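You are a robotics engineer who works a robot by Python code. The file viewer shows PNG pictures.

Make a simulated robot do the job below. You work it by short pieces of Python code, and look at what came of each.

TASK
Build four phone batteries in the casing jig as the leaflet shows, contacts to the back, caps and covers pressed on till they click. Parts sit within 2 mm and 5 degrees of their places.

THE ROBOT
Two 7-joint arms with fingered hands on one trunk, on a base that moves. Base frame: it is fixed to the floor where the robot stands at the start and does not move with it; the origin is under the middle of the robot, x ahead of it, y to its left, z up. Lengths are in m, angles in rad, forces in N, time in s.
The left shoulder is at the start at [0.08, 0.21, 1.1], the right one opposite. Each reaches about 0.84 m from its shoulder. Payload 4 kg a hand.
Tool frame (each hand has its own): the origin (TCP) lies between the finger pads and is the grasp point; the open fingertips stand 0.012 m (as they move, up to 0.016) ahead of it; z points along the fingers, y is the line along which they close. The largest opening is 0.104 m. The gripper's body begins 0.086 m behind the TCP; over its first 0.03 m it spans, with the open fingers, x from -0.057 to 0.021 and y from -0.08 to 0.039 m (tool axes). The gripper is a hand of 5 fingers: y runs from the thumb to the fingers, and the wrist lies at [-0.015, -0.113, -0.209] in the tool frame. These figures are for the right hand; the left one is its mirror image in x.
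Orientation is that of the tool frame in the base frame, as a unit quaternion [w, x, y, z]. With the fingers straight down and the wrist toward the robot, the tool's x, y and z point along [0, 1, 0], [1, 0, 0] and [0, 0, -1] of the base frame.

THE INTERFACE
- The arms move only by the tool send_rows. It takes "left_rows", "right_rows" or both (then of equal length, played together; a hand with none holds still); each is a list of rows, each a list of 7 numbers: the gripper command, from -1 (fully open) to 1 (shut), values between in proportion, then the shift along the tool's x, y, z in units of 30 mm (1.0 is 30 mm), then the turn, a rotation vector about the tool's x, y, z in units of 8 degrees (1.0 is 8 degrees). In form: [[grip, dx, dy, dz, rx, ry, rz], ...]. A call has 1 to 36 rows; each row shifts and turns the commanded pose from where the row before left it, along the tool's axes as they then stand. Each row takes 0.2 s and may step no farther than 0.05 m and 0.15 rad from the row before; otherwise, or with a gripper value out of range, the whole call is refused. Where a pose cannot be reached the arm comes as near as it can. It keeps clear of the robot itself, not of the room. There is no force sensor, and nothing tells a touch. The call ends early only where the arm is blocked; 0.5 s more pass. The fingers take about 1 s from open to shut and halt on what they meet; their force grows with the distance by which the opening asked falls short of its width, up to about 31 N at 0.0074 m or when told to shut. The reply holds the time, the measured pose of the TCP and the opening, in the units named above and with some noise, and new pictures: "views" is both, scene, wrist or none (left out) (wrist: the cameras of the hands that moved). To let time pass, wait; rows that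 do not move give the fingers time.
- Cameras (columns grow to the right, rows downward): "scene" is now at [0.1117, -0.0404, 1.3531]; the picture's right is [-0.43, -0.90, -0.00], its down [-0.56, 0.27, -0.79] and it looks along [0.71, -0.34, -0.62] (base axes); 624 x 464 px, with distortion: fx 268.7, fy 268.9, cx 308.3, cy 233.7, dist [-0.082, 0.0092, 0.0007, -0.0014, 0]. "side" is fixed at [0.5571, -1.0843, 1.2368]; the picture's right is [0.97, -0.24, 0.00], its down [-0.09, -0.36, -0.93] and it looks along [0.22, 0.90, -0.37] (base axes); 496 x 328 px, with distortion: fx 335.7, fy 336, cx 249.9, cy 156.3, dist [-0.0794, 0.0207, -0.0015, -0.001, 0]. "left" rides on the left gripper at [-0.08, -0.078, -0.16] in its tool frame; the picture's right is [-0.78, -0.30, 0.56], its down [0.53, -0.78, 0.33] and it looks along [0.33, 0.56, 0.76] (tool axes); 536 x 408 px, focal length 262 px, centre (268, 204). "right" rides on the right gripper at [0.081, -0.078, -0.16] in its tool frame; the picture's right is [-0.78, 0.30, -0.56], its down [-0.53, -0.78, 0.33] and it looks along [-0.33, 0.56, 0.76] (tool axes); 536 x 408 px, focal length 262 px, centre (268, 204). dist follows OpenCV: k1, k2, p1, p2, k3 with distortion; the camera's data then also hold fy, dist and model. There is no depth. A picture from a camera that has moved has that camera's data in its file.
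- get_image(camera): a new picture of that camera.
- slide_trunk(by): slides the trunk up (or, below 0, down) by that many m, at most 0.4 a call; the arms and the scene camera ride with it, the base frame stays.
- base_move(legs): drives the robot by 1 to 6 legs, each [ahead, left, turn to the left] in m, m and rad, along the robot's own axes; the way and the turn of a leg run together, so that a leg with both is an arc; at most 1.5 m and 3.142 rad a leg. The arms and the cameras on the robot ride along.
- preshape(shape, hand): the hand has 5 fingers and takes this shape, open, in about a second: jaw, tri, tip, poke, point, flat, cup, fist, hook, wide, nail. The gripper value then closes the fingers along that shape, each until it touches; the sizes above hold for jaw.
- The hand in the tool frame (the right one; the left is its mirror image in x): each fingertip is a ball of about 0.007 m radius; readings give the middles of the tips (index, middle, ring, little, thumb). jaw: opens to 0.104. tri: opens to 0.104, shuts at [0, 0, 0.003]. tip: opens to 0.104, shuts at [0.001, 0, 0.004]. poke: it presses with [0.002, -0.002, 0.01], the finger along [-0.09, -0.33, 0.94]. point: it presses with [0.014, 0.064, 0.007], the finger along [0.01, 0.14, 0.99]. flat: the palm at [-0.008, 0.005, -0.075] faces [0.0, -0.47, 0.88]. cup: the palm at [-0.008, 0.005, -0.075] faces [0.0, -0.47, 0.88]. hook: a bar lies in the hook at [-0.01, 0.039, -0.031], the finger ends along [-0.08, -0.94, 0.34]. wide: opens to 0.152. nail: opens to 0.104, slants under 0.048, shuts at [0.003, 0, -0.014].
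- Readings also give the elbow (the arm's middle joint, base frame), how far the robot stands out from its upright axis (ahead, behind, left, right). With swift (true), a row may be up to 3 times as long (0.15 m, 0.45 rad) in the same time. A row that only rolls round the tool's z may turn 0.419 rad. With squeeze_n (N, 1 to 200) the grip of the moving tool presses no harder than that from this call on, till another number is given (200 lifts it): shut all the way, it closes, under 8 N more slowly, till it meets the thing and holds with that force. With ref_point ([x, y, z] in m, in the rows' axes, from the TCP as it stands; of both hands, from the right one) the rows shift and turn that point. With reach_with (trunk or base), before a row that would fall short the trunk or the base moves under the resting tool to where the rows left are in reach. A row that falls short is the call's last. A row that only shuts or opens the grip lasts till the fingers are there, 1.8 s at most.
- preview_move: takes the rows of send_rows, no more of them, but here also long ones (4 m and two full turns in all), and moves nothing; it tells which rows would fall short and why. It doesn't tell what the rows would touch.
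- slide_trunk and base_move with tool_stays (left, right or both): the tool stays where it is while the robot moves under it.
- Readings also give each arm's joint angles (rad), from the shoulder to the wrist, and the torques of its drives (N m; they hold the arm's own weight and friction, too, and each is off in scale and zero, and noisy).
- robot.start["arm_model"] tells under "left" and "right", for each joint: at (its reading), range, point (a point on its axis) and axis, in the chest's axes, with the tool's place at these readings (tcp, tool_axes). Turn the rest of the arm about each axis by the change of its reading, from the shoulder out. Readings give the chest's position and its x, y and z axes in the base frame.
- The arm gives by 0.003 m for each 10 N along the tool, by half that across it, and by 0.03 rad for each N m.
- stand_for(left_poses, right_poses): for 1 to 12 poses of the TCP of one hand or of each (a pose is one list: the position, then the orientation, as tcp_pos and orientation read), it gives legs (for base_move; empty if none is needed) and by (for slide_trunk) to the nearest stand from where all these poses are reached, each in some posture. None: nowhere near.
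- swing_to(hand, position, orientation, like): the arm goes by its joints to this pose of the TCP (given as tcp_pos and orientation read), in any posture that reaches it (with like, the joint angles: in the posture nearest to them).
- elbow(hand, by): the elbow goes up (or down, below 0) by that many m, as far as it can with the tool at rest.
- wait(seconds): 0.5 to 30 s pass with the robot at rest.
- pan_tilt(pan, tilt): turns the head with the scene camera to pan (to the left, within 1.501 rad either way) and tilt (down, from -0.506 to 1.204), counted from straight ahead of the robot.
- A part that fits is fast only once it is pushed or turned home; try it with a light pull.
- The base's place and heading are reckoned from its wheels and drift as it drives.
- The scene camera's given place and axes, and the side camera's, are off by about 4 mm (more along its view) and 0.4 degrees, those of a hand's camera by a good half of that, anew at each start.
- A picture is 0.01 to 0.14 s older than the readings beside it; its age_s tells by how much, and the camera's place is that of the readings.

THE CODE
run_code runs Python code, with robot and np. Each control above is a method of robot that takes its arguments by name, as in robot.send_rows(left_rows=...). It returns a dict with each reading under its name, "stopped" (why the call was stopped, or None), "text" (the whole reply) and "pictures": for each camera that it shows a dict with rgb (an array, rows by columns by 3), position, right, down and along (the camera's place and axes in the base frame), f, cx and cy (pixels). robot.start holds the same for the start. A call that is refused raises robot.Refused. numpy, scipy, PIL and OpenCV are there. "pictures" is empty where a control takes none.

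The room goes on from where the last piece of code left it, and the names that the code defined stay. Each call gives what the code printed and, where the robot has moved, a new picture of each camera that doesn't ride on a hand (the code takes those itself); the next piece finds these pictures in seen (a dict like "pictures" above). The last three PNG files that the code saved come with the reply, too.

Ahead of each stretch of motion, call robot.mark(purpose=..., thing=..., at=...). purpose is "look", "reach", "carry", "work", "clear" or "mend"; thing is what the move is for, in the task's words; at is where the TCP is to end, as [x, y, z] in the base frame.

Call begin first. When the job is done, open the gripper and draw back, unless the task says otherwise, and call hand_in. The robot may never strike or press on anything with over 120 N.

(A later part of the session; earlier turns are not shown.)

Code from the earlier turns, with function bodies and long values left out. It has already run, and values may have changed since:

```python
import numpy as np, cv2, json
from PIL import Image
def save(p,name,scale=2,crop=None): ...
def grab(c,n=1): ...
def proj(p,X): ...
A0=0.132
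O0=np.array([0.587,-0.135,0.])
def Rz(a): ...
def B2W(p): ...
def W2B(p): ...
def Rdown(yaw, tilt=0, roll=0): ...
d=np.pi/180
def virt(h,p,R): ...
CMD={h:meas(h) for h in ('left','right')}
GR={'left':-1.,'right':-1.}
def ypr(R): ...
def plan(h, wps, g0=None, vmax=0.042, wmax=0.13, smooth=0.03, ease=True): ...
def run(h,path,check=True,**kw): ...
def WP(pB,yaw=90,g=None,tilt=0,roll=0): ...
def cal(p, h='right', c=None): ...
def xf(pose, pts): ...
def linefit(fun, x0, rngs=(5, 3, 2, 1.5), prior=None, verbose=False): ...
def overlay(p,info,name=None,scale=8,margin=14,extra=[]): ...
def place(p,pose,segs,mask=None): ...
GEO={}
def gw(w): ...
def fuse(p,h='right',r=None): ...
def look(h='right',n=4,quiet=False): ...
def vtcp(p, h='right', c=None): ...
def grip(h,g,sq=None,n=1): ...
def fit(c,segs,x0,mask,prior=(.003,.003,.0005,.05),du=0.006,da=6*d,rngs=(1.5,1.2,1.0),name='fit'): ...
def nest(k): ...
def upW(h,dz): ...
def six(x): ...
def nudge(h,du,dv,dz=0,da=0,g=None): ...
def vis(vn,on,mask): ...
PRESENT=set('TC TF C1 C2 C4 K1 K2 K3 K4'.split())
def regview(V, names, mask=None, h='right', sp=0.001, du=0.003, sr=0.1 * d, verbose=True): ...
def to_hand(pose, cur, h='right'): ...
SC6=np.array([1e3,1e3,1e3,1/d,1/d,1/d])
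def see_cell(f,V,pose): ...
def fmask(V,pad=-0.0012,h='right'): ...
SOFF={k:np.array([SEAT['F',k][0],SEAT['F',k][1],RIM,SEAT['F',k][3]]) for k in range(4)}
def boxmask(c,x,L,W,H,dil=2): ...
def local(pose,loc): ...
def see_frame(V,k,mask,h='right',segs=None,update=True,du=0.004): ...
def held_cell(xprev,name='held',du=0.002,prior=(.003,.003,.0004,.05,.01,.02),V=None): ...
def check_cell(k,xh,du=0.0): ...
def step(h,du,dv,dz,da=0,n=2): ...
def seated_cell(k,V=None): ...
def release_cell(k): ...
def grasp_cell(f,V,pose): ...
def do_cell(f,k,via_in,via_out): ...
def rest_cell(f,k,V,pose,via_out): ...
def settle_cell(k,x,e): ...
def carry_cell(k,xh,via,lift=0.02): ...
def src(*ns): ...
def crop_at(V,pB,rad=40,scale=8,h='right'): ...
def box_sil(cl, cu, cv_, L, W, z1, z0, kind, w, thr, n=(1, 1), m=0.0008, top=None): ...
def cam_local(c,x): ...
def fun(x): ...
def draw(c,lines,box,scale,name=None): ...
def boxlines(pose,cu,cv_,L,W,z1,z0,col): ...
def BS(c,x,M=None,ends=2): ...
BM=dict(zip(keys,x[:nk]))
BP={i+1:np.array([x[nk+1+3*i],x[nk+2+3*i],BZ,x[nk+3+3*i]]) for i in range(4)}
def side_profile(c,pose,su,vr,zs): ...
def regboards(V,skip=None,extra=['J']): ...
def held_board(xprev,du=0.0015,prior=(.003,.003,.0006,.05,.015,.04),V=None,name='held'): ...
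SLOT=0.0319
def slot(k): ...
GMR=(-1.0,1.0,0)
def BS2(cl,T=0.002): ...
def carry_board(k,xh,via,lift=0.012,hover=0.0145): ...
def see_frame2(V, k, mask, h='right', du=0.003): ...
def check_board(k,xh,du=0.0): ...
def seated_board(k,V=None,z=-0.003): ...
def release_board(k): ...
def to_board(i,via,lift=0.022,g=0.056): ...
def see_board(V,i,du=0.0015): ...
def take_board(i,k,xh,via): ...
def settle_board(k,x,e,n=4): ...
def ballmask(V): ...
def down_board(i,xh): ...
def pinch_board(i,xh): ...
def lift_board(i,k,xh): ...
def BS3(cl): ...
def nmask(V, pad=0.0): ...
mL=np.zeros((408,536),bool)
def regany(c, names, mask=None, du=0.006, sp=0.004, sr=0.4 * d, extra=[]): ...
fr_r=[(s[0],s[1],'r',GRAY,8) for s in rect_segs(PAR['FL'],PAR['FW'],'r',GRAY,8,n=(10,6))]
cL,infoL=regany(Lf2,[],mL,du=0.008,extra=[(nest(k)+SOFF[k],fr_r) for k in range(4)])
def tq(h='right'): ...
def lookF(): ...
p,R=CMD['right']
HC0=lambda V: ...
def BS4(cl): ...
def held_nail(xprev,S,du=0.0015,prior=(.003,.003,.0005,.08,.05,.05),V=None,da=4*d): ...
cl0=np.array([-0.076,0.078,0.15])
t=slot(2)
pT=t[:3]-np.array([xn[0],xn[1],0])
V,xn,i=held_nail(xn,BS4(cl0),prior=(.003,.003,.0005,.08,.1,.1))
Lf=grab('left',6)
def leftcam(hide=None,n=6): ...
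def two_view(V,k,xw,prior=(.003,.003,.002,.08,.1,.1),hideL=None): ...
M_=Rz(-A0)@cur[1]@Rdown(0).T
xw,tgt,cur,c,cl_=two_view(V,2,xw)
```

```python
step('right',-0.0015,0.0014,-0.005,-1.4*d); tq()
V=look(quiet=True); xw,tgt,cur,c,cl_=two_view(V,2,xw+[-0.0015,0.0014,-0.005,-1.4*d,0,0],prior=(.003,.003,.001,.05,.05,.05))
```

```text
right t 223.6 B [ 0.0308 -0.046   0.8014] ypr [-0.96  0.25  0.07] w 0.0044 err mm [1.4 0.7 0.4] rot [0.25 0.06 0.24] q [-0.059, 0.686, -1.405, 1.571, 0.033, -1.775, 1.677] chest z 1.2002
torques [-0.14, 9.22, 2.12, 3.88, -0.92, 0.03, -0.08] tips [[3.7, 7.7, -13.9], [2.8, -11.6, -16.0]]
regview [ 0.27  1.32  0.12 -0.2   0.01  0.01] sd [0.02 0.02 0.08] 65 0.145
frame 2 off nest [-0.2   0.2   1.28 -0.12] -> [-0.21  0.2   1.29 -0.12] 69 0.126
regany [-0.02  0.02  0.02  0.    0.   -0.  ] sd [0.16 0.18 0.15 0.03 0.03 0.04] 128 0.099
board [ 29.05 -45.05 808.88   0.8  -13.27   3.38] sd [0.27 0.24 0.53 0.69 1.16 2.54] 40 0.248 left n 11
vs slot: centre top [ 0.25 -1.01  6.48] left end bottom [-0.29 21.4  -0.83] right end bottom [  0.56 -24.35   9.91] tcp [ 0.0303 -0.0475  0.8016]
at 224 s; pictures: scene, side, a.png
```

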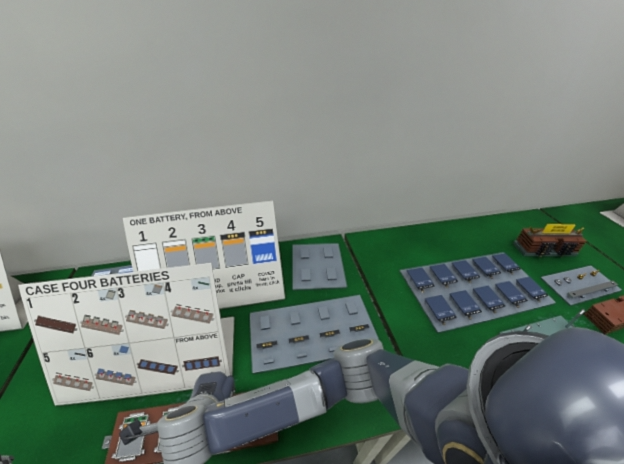

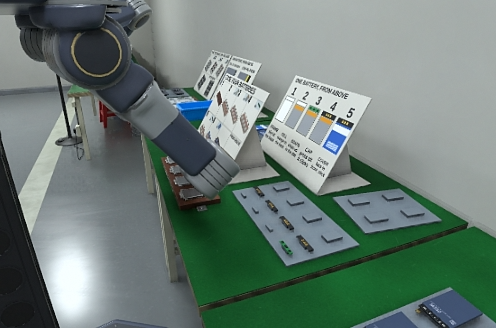

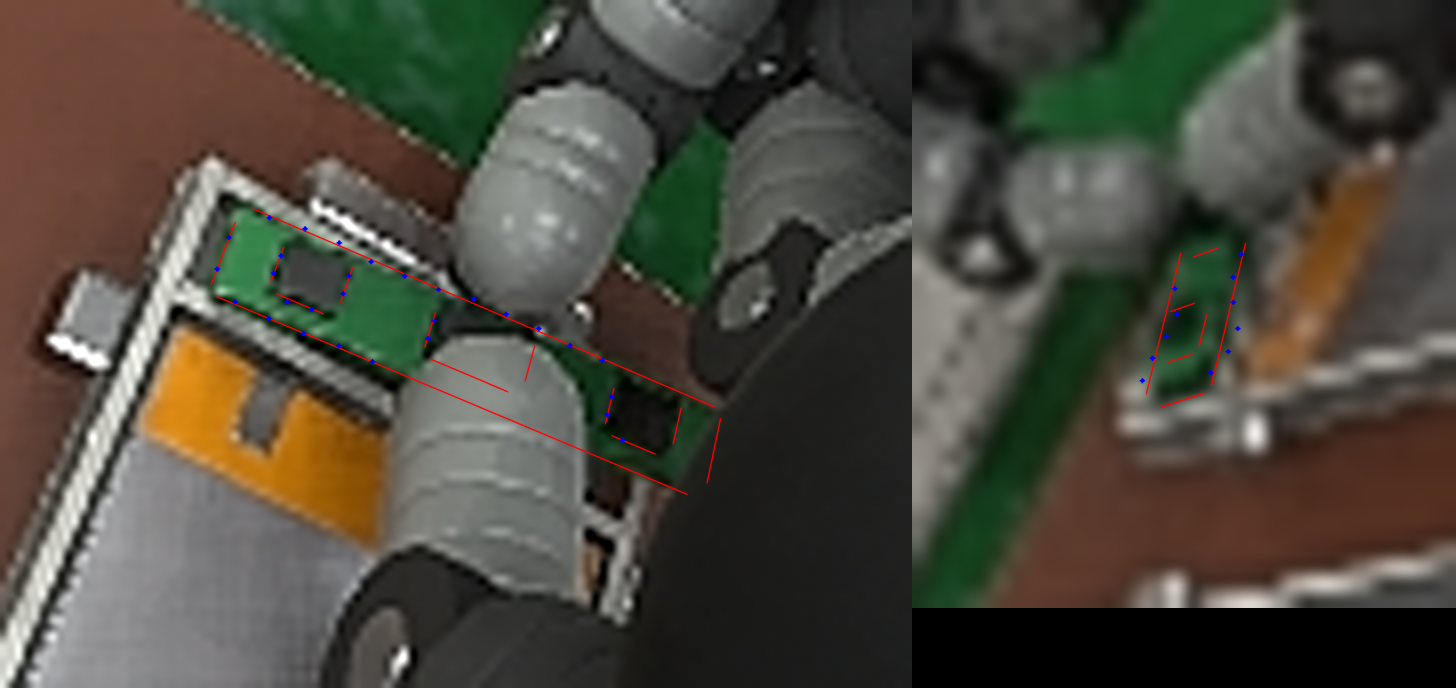

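```python
p,R=CMD['right']; run('right',[(p+Rz(A0)@[0,0.0003,-0.002],R,1),(p+Rz(A0)@[0,0.0012,-0.004],R,1),(p+Rz(A0)@[0,0.0017,-0.0055],R,1)],check=False); tq()
V=look(quiet=True); xw,tgt,cur,c,cl_=two_view(V,2,xw+[0,0.0017,-0.0052,0,0,0],prior=(.003,.003,.001,.05,.08,.05))
save(V,'b.png',10,crop=(200,195,300,295))
```

```text
right t 224.3 B [ 0.0307 -0.0447  0.7958] ypr [-0.96  0.25  0.07] w 0.0044 err mm [1.3 0.3 0.3] rot [0.25 0.06 0.24] q [-0.061, 0.693, -1.421, 1.553, 0.042, -1.761, 1.695] chest z 1.1999
torques [0.07, 8.7, 1.94, 4.26, -0.93, -0.09, -0.08] tips [[3.7, 7.7, -13.9], [3.0, -10.9, -17.0]]
regview [ 0.55  0.9   0.15 -0.08  0.05  0.02] sd [0.02 0.02 0.08] 63 0.145
frame 2 off nest [-0.22  0.25  1.26 -0.13] -> [-0.22  0.26  1.29 -0.13] 64 0.117
regany [-0.02  0.02  0.02  0.    0.   -0.  ] sd [0.16 0.18 0.15 0.03 0.03 0.04] 128 0.099
board [ 30.32 -44.9  800.8    0.94  -3.58   3.02] sd [0.41 0.39 0.85 0.41 0.83 1.52] 24 0.133 left n 0
vs slot: centre top [ 1.53 -0.92 -1.59] left end bottom [ 1.06 22.41 -5.03] right end bottom [  1.78 -24.5   -2.13] tcp [ 0.0301 -0.046   0.7962]
at 224 s; pictures: scene, side, a.png, b.png
```

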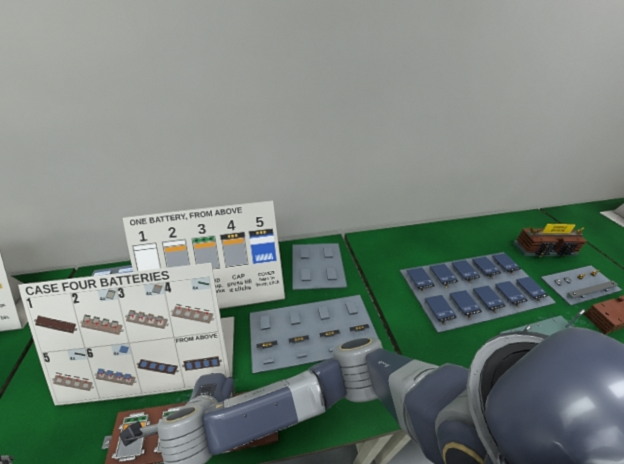

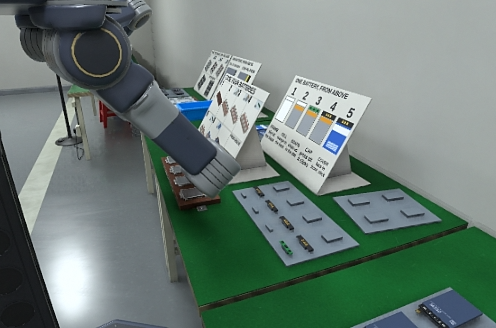

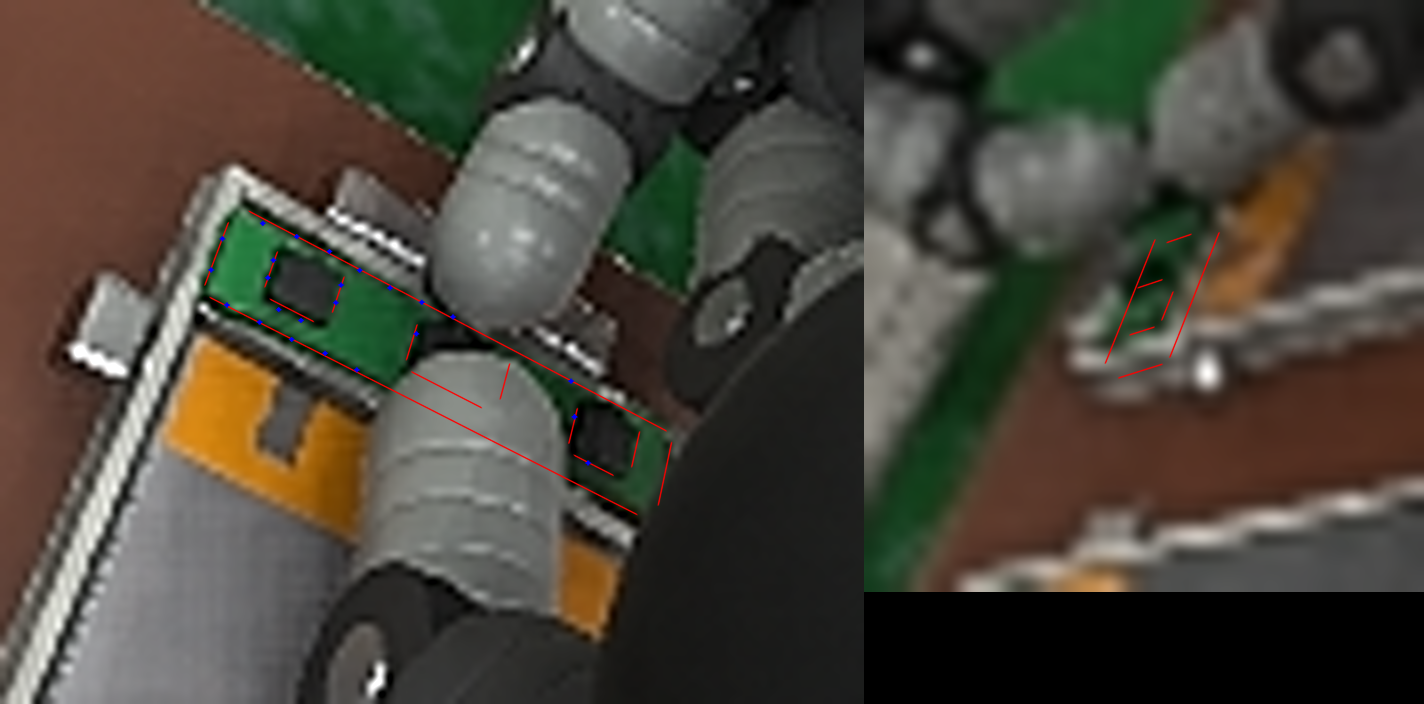

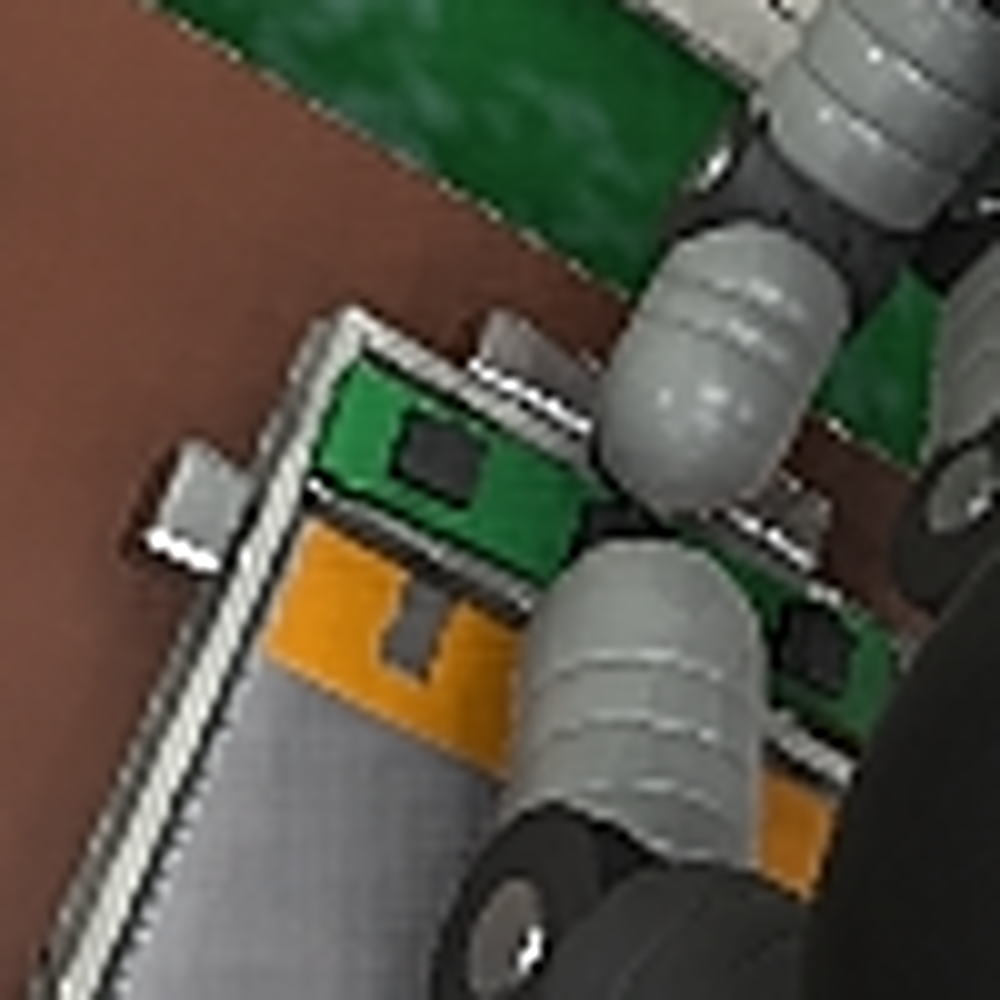

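```python
for z0 in (0.8040,0.8055):
    x0=xw+np.r_[-0.49*(z0-xw[2]),0.49*(z0-xw[2]),z0-xw[2],0,0,0]
    x1,tgt,cur,c,cl_=two_view(V,2,x0,prior=(.003,.003,.0003,.05,.08,.05))
    a=np.array(Image.open('a.png')); Image.fromarray(a).save('b.png') if z0<0.805 else None
```

```text
regview [ 0.55  0.9   0.15 -0.08  0.05  0.02] sd [0.02 0.02 0.08] 63 0.145
frame 2 off nest [-0.21  0.25  1.27 -0.13] -> [-0.22  0.26  1.29 -0.13] 64 0.109
regany [-0.02  0.02  0.02  0.    0.   -0.  ] sd [0.16 0.18 0.15 0.03 0.03 0.04] 128 0.099
board [ 29.03 -43.76 803.66   0.77  -3.76   6.61] sd [0.28 0.31 0.56 0.93 1.6  2.52] 23 0.183 left n 0
vs slot: centre top [0.24 0.22 1.27] left end bottom [-0.33 23.54 -2.21] right end bottom [  0.35 -23.36   0.79] tcp [ 0.0301 -0.046   0.7962]
regview [ 0.55  0.9   0.15 -0.08  0.05  0.02] sd [0.02 0.02 0.08] 63 0.145
frame 2 off nest [-0.21  0.25  1.27 -0.13] -> [-0.22  0.26  1.29 -0.13] 64 0.109
regany [-0.02  0.02  0.02  0.    0.   -0.  ] sd [0.16 0.18 0.15 0.03 0.03 0.04] 128 0.099
board [ 28.32 -43.05 805.16   1.04  -2.8    8.32] sd [0.35 0.4  0.72 1.13 1.98 2.43] 22 0.228 left n 0
vs slot: centre top [-0.47  0.94  2.77] left end bottom [-1.21 24.31 -0.29] right end bottom [ -0.31 -22.63   1.87] tcp [ 0.0301 -0.046   0.7962]
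at 224 s; pictures: b.png, a.png
```

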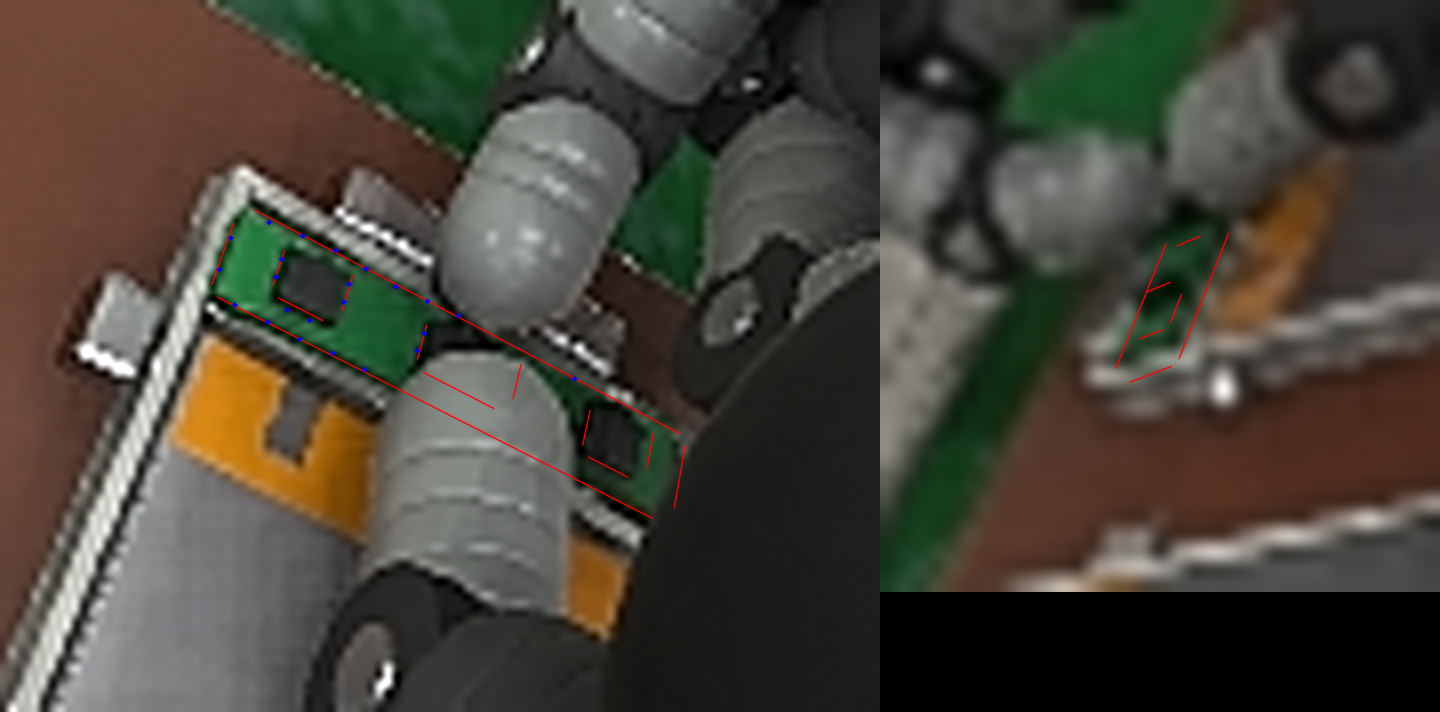

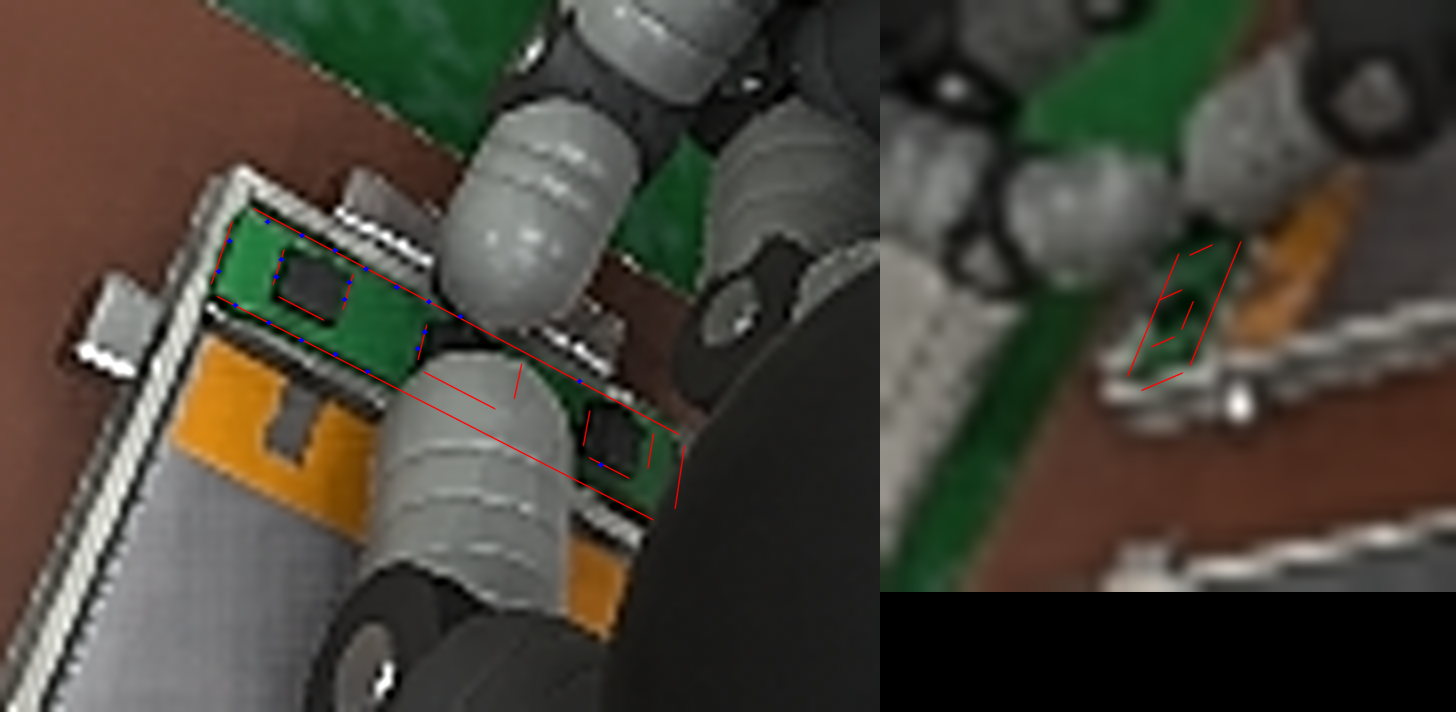

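```python
nudge('right',0.0007,-0.0005,0,-0.7*d); tq()
V=look(quiet=True); x0=x1+[0.0007,-0.0005,-0.0003,-0.7*d,0,-4*d]
x2,tgt,cur,c,cl_=two_view(V,2,x0,prior=(.003,.003,.0002,.05,.08,.05))
save(V,'b.png',10,crop=(200,195,300,295))
```

```text
right t 224.9 B [ 0.0329 -0.0448  0.7954] ypr [-1.78  0.18  0.32] w 0.0044 err mm [ 2.8  0.7 -0.1] rot [0.19 0.31 0.12] q [-0.07, 0.693, -1.412, 1.545, 0.044, -1.766, 1.703] chest z 1.1999
torques [-0.73, 9.24, 2.35, 3.91, -0.92, -0.13, 0.02] tips [[3.7, 7.7, -13.9], [2.8, -10.9, -14.1]]
regview [ 1.37  1.05  0.17 -0.08  0.01  0.04] sd [0.03 0.03 0.1 ] 61 0.167
frame 2 off nest [-0.34 -0.38  1.29  0.07] -> [-0.34 -0.38  1.3   0.07] 27 0.042
regany [-0.02  0.02  0.02  0.    0.   -0.  ] sd [0.16 0.18 0.15 0.03 0.03 0.04] 128 0.099
board [ 28.26 -42.66 804.72  -0.37  -0.34   2.59] sd [0.23 0.24 0.44 0.64 1.03 3.11] 28 0.284 left n 0
vs slot: centre top [-0.4   1.85  2.33] left end bottom [-0.2  25.34  0.18] right end bottom [ -0.78 -21.66   0.47] tcp [ 0.0306 -0.0461  0.7953]
at 225 s; pictures: scene, side, a.png, b.png
```

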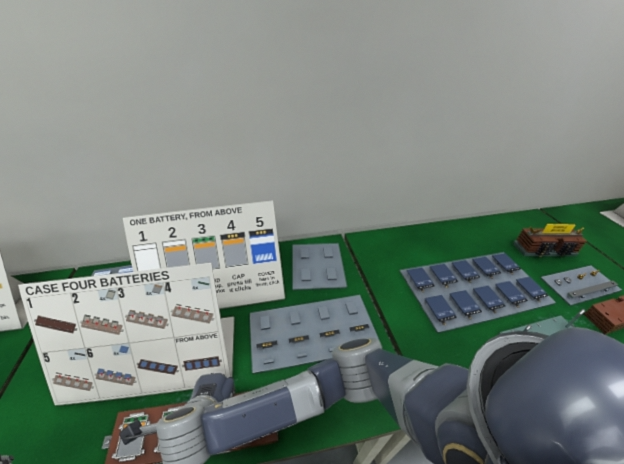

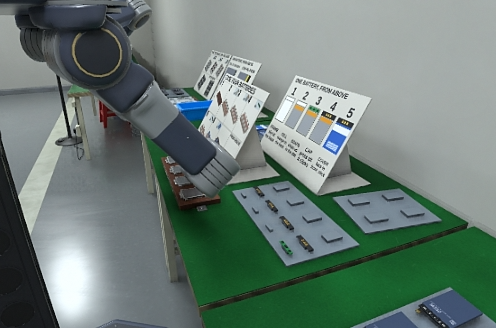

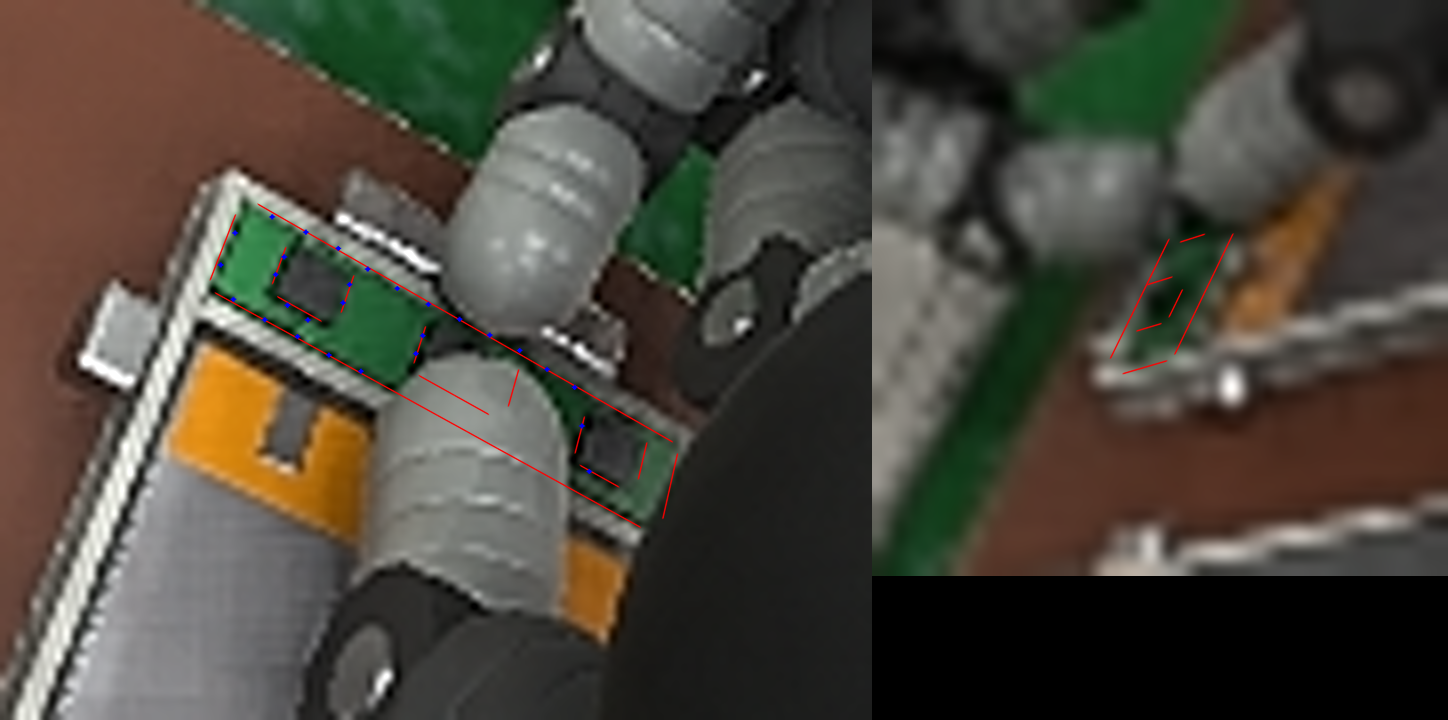

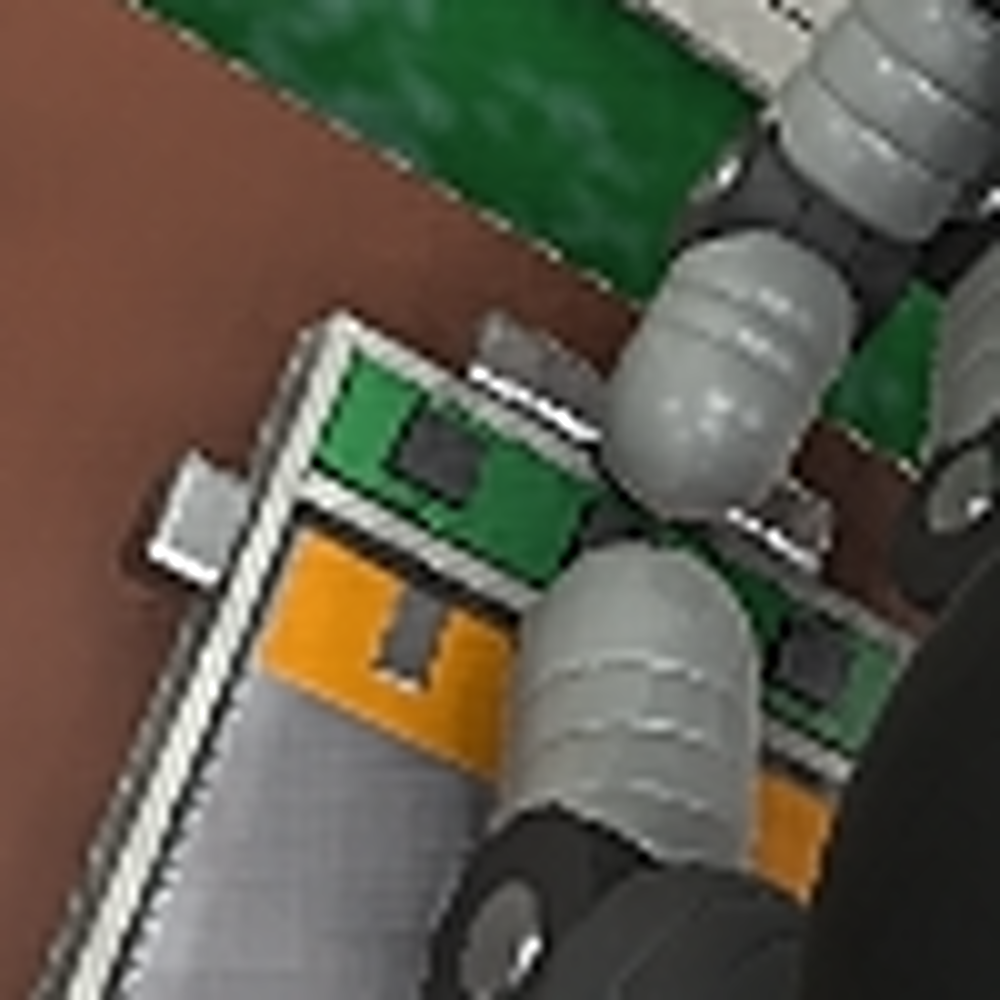

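```python
robot.mark(purpose='clear',thing='board in frame 3',at=(CMD['right'][0]+[0,0,0.03]).tolist())
grip('right',gw(0.018)); tq()
V=look(quiet=True); save(V,'b.png',10,crop=(200,195,300,295))
mk=nmask(V,0.0); c,fr,info=see_frame2(V,2,mk); t=local(fr,[SLOT,0,-0.0028])
Ls=boxlines(t,0,0,0.008,0.047,0,0,(255,0,0))+sum([boxlines(t,0,p,0.0052,w,0.0015,0.0015,(255,255,0)) for p,w in ((0.016,0.006),(0,0.009),(-0.016,0.006))],[])
draw(c,Ls,(200,195,300,295),10,'a.png'); save(grab('left',6),'c.png',8,crop=(280,90,380,230))
```

```text
right t 226.3 B [ 0.0321 -0.0459  0.7962] ypr [-1.78  0.18  0.32] w 0.0184 err mm [ 2.  -0.4  0.7] rot [0.19 0.31 0.12] q [-0.066, 0.691, -1.414, 1.548, 0.042, -1.768, 1.702] chest z 1.1999
torques [-0.34, 9.48, 2.16, 4.21, -0.95, -0.11, -0.03] tips [[3.4, 16.0, -13.9], [2.8, -16.9, -15.3]]
regview [ 1.23  0.77  0.2  -0.12  0.02  0.01] sd [0.02 0.02 0.07] 67 0.143
frame 2 off nest [-0.46 -0.62  0.9  -0.15] -> [-0.52 -0.49  1.16 -0.15] 44 0.097
at 226 s; pictures: scene, side, b.png, a.png, c.png
```

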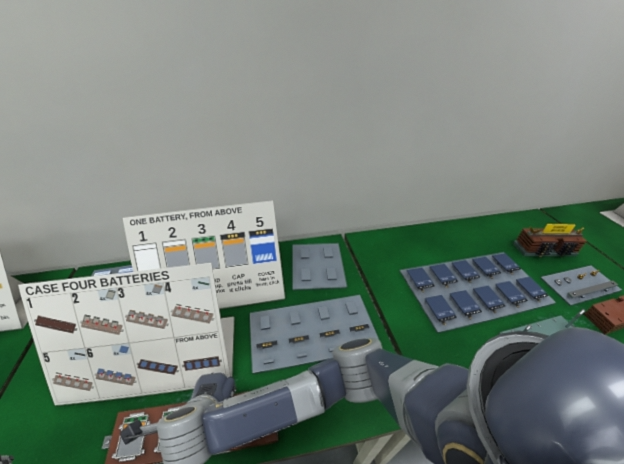

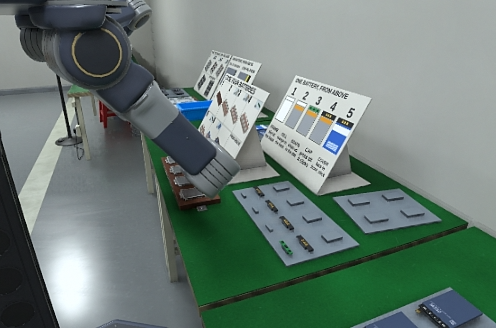

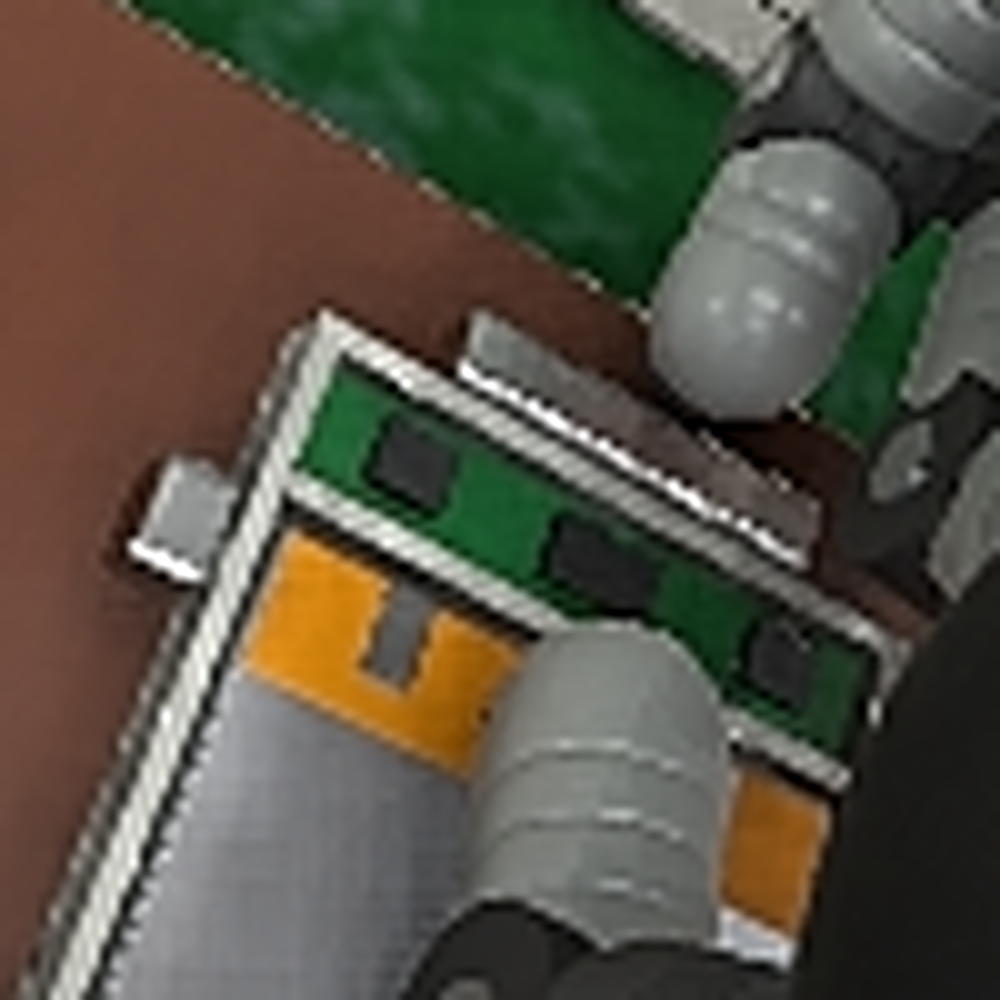

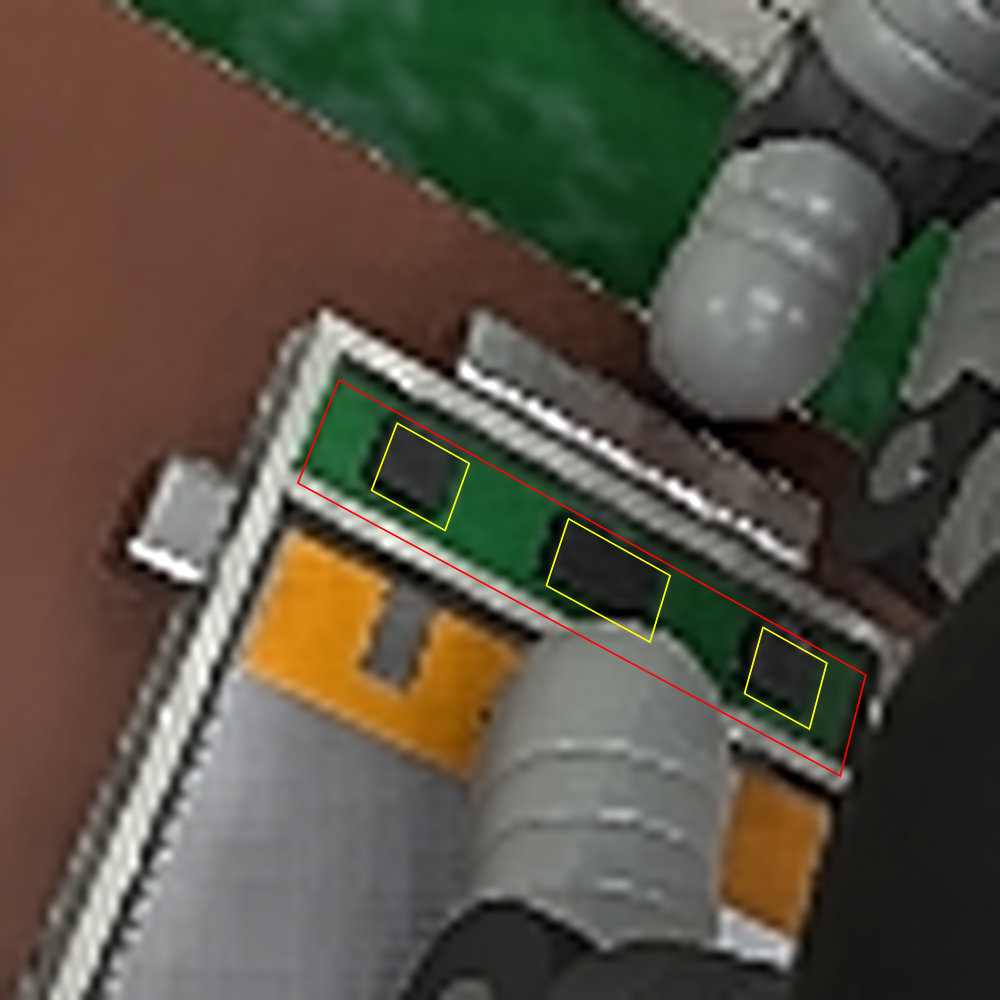

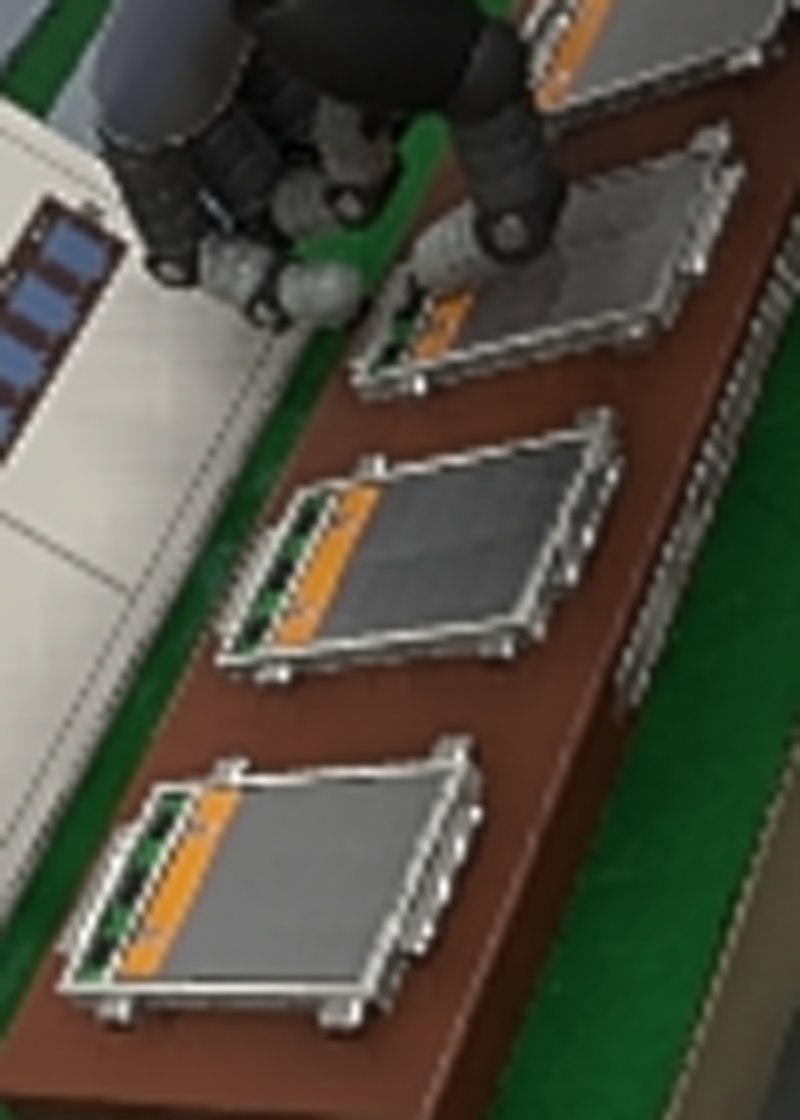

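```python
NX=np.array([-0.0006,0.0028])   # middle between the nails in hand axes (u,v)
def nail_over(pose,z,via,lift=0.024,g=0.018):
    pT=np.r_[pose[:2]-NX-[0.001,-0.0007],z]; a=pose[3]/d
    run('right',plan('right',[upW('right',lift)]+via+[WP(pT+[0,0,0.018],a,gw(g)),WP(pT,a)],smooth=0.02,vmax=0.04))
robot.mark(purpose='reach',thing='board 4',at=B2W(np.r_[BP[4][:2]-NX,0.7865]).tolist())
nail_over(BP[4],0.799,[WP([0.032,-0.14,0.825],0),WP([0.07,-0.30,0.825],0)])
BON={4}
def regtray(V,mk,extra=[]):
    c0=cal(V); names=sorted(PRESENT)+extra
    for i in BON:
        S=BS2(cam_local(c0,BP[i])); GEO['b%d'%i]=(lambda P,i=i,S=S:(BP[i],S)); names.append('b%d'%i)
    return regview(V,names,mk)
def see_board4(V):
    mk=nmask(V,0.0); c=regtray(V,mk); cur=vtcp(c)
    x,info=fit(c,BS2(cam_local(c,BP[4])),BP[4],mk,prior=(.003,.003,.00002,.1),du=0.0015,da=1*d,name='board')
    q=(x[:3]-W2B(cur[0])); print('tcp',W2B(cur[0]).round(4),ypr(cur[1]).round(2),'board - tcp',(q*1e3).round(2)); overlay(V,info,'a.png',scale=8,margin=40); return x,cur,q
V=look(); x,cur,q=see_board4(V); save(V,'b.png',2)
```

```text
right t 229.5 B [ 0.1219 -0.429   0.7988] ypr [ 0.17  0.31 -0.18] w 0.0184 err mm [ 1.7  0.2 -0.2] rot [ 0.31 -0.18 -0.13] q [1.585, 1.286, -2.257, 2.019, 0.253, -0.84, 1.344] chest z 1.198
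cam tcp [ 0.1222 -0.4289  0.7989] [ 0.2   0.31 -0.21] minus read [0.3  0.09 0.05] minus cmd [ 2.01  0.31 -0.15] tips [[0.0034, 0.016, -0.0139], [-0.0085, -0.0026, -0.0473]] [0.0028, -0.0169, -0.0153]
regview [ 0.33  0.3   0.27  0.1   0.02 -0.01] sd [0.07 0.05 0.13] 94 0.208
board [ 120.58 -427.09  796.7    -0.17] sd [0.07 0.07 0.03 0.27] 33 / 50 0.208
tcp [ 0.1217 -0.4292  0.7986] [ 0.1   0.29 -0.19] board - tcp [-1.14  2.13 -1.86]
at 230 s; pictures: scene, side, a.png, b.png
```

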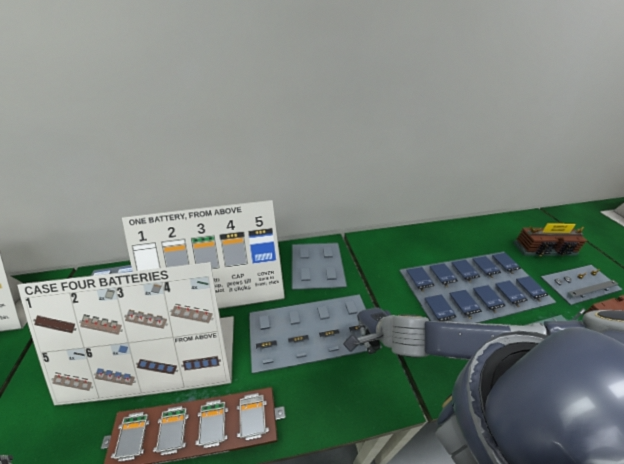

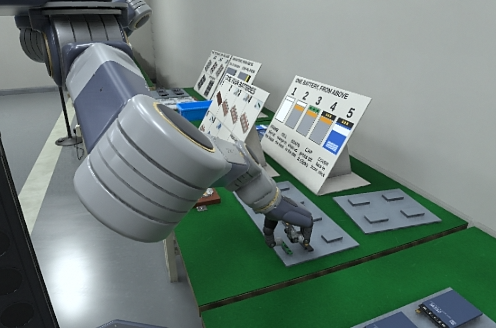

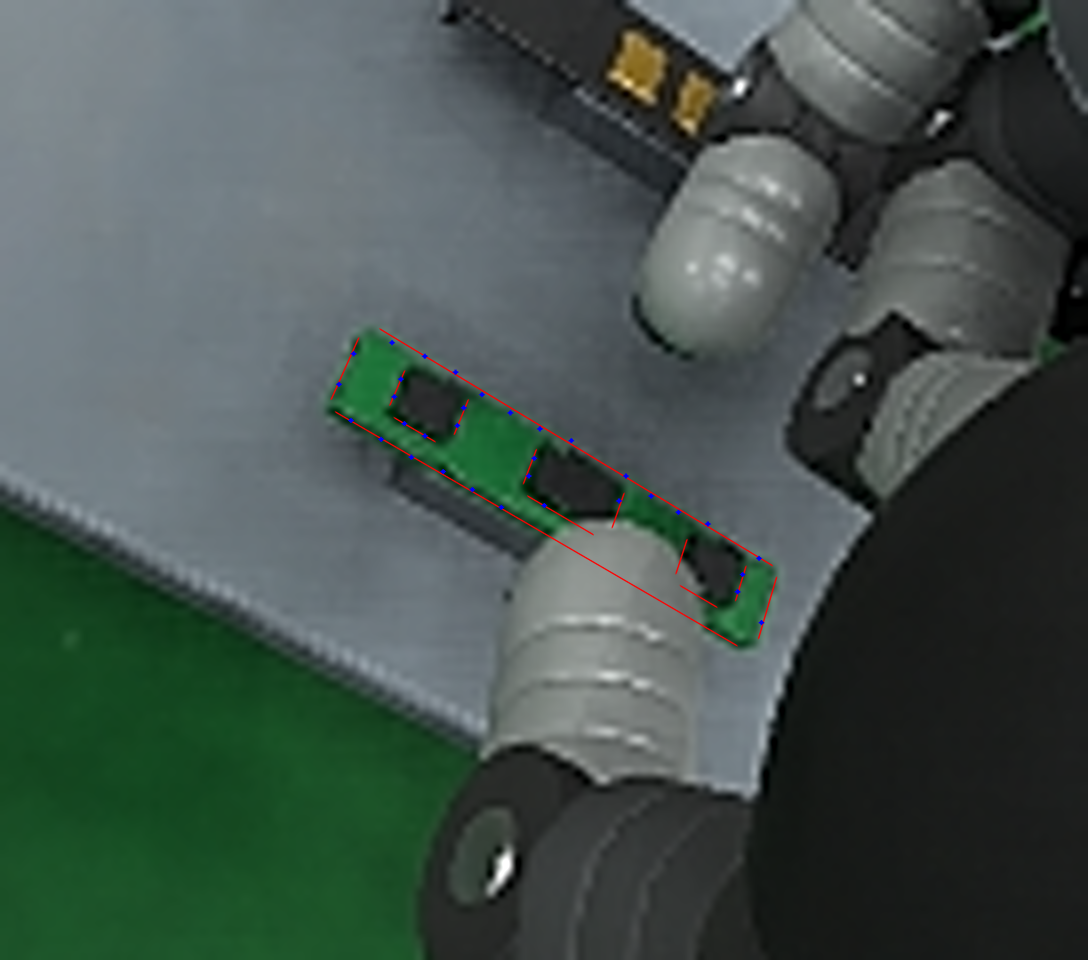

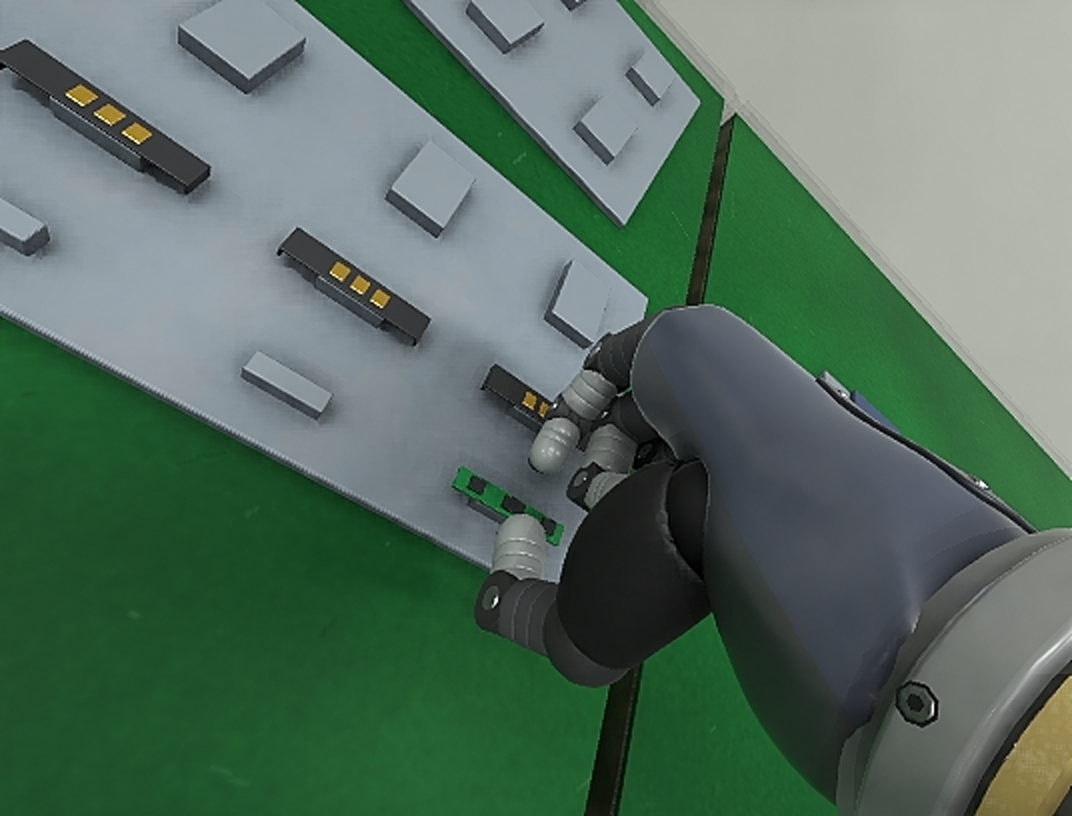

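```python
VK1=(regtray(V,nmask(V)),nmask(V))
def nail_down(q,zt,da=0):
    D=q-np.r_[NX,zt]; p,R=CMD['right']; W=Rz(A0)@[D[0],D[1],0]; R=Rz(da)@R
    run('right',[(p+W+[0,0,D[2]*t],R,GR['right']) for t in (0.45,0.85,1.0)],check=False)
nail_down(q,0.0101); tq()
V=look(); x,cur,q=see_board4(V); VK2=(regtray(V,nmask(V)),nmask(V))
save(grab('side',6),'b.png',12,crop=(255,220,325,275))
```

```text
regview [ 0.33  0.3   0.27  0.1   0.02 -0.01] sd [0.07 0.05 0.13] 94 0.208
right t 230.4 B [ 0.1208 -0.43    0.787 ] ypr [ 0.17  0.31 -0.18] w 0.0184 err mm [ 1.1 -0.2 -0. ] rot [ 0.31 -0.18 -0.13] q [1.593, 1.251, -2.279, 1.988, 0.216, -0.824, 1.346] chest z 1.198
torques [-0.37, 8.59, 3.03, 3.19, -0.75, 0.31, -0.09] tips [[3.4, 16.0, -13.9], [2.8, -16.9, -15.3]]
cam tcp [ 0.1222 -0.4296  0.7861] [ 0.07  0.29 -0.19] minus read [ 1.45  0.47 -0.85] minus cmd [ 2.54  0.31 -0.9 ] tips [[0.0034, 0.016, -0.0139], [-0.0085, -0.0026, -0.0473]] [0.0028, -0.0169, -0.0153]
regview [ 0.44  0.4   0.71  0.05  0.03 -0.  ] sd [0.07 0.05 0.13] 94 0.229
board [ 120.62 -427.09  796.7     0.11] sd [0.05 0.06 0.03 0.2 ] 38 / 50 0.209
tcp [ 0.121  -0.4302  0.7859] [ 0.06  0.27 -0.18] board - tcp [-0.41  3.1  10.84]
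regview [ 0.44  0.4   0.71  0.05  0.03 -0.  ] sd [0.07 0.05 0.13] 94 0.229
at 230 s; pictures: scene, side, a.png, b.png
```

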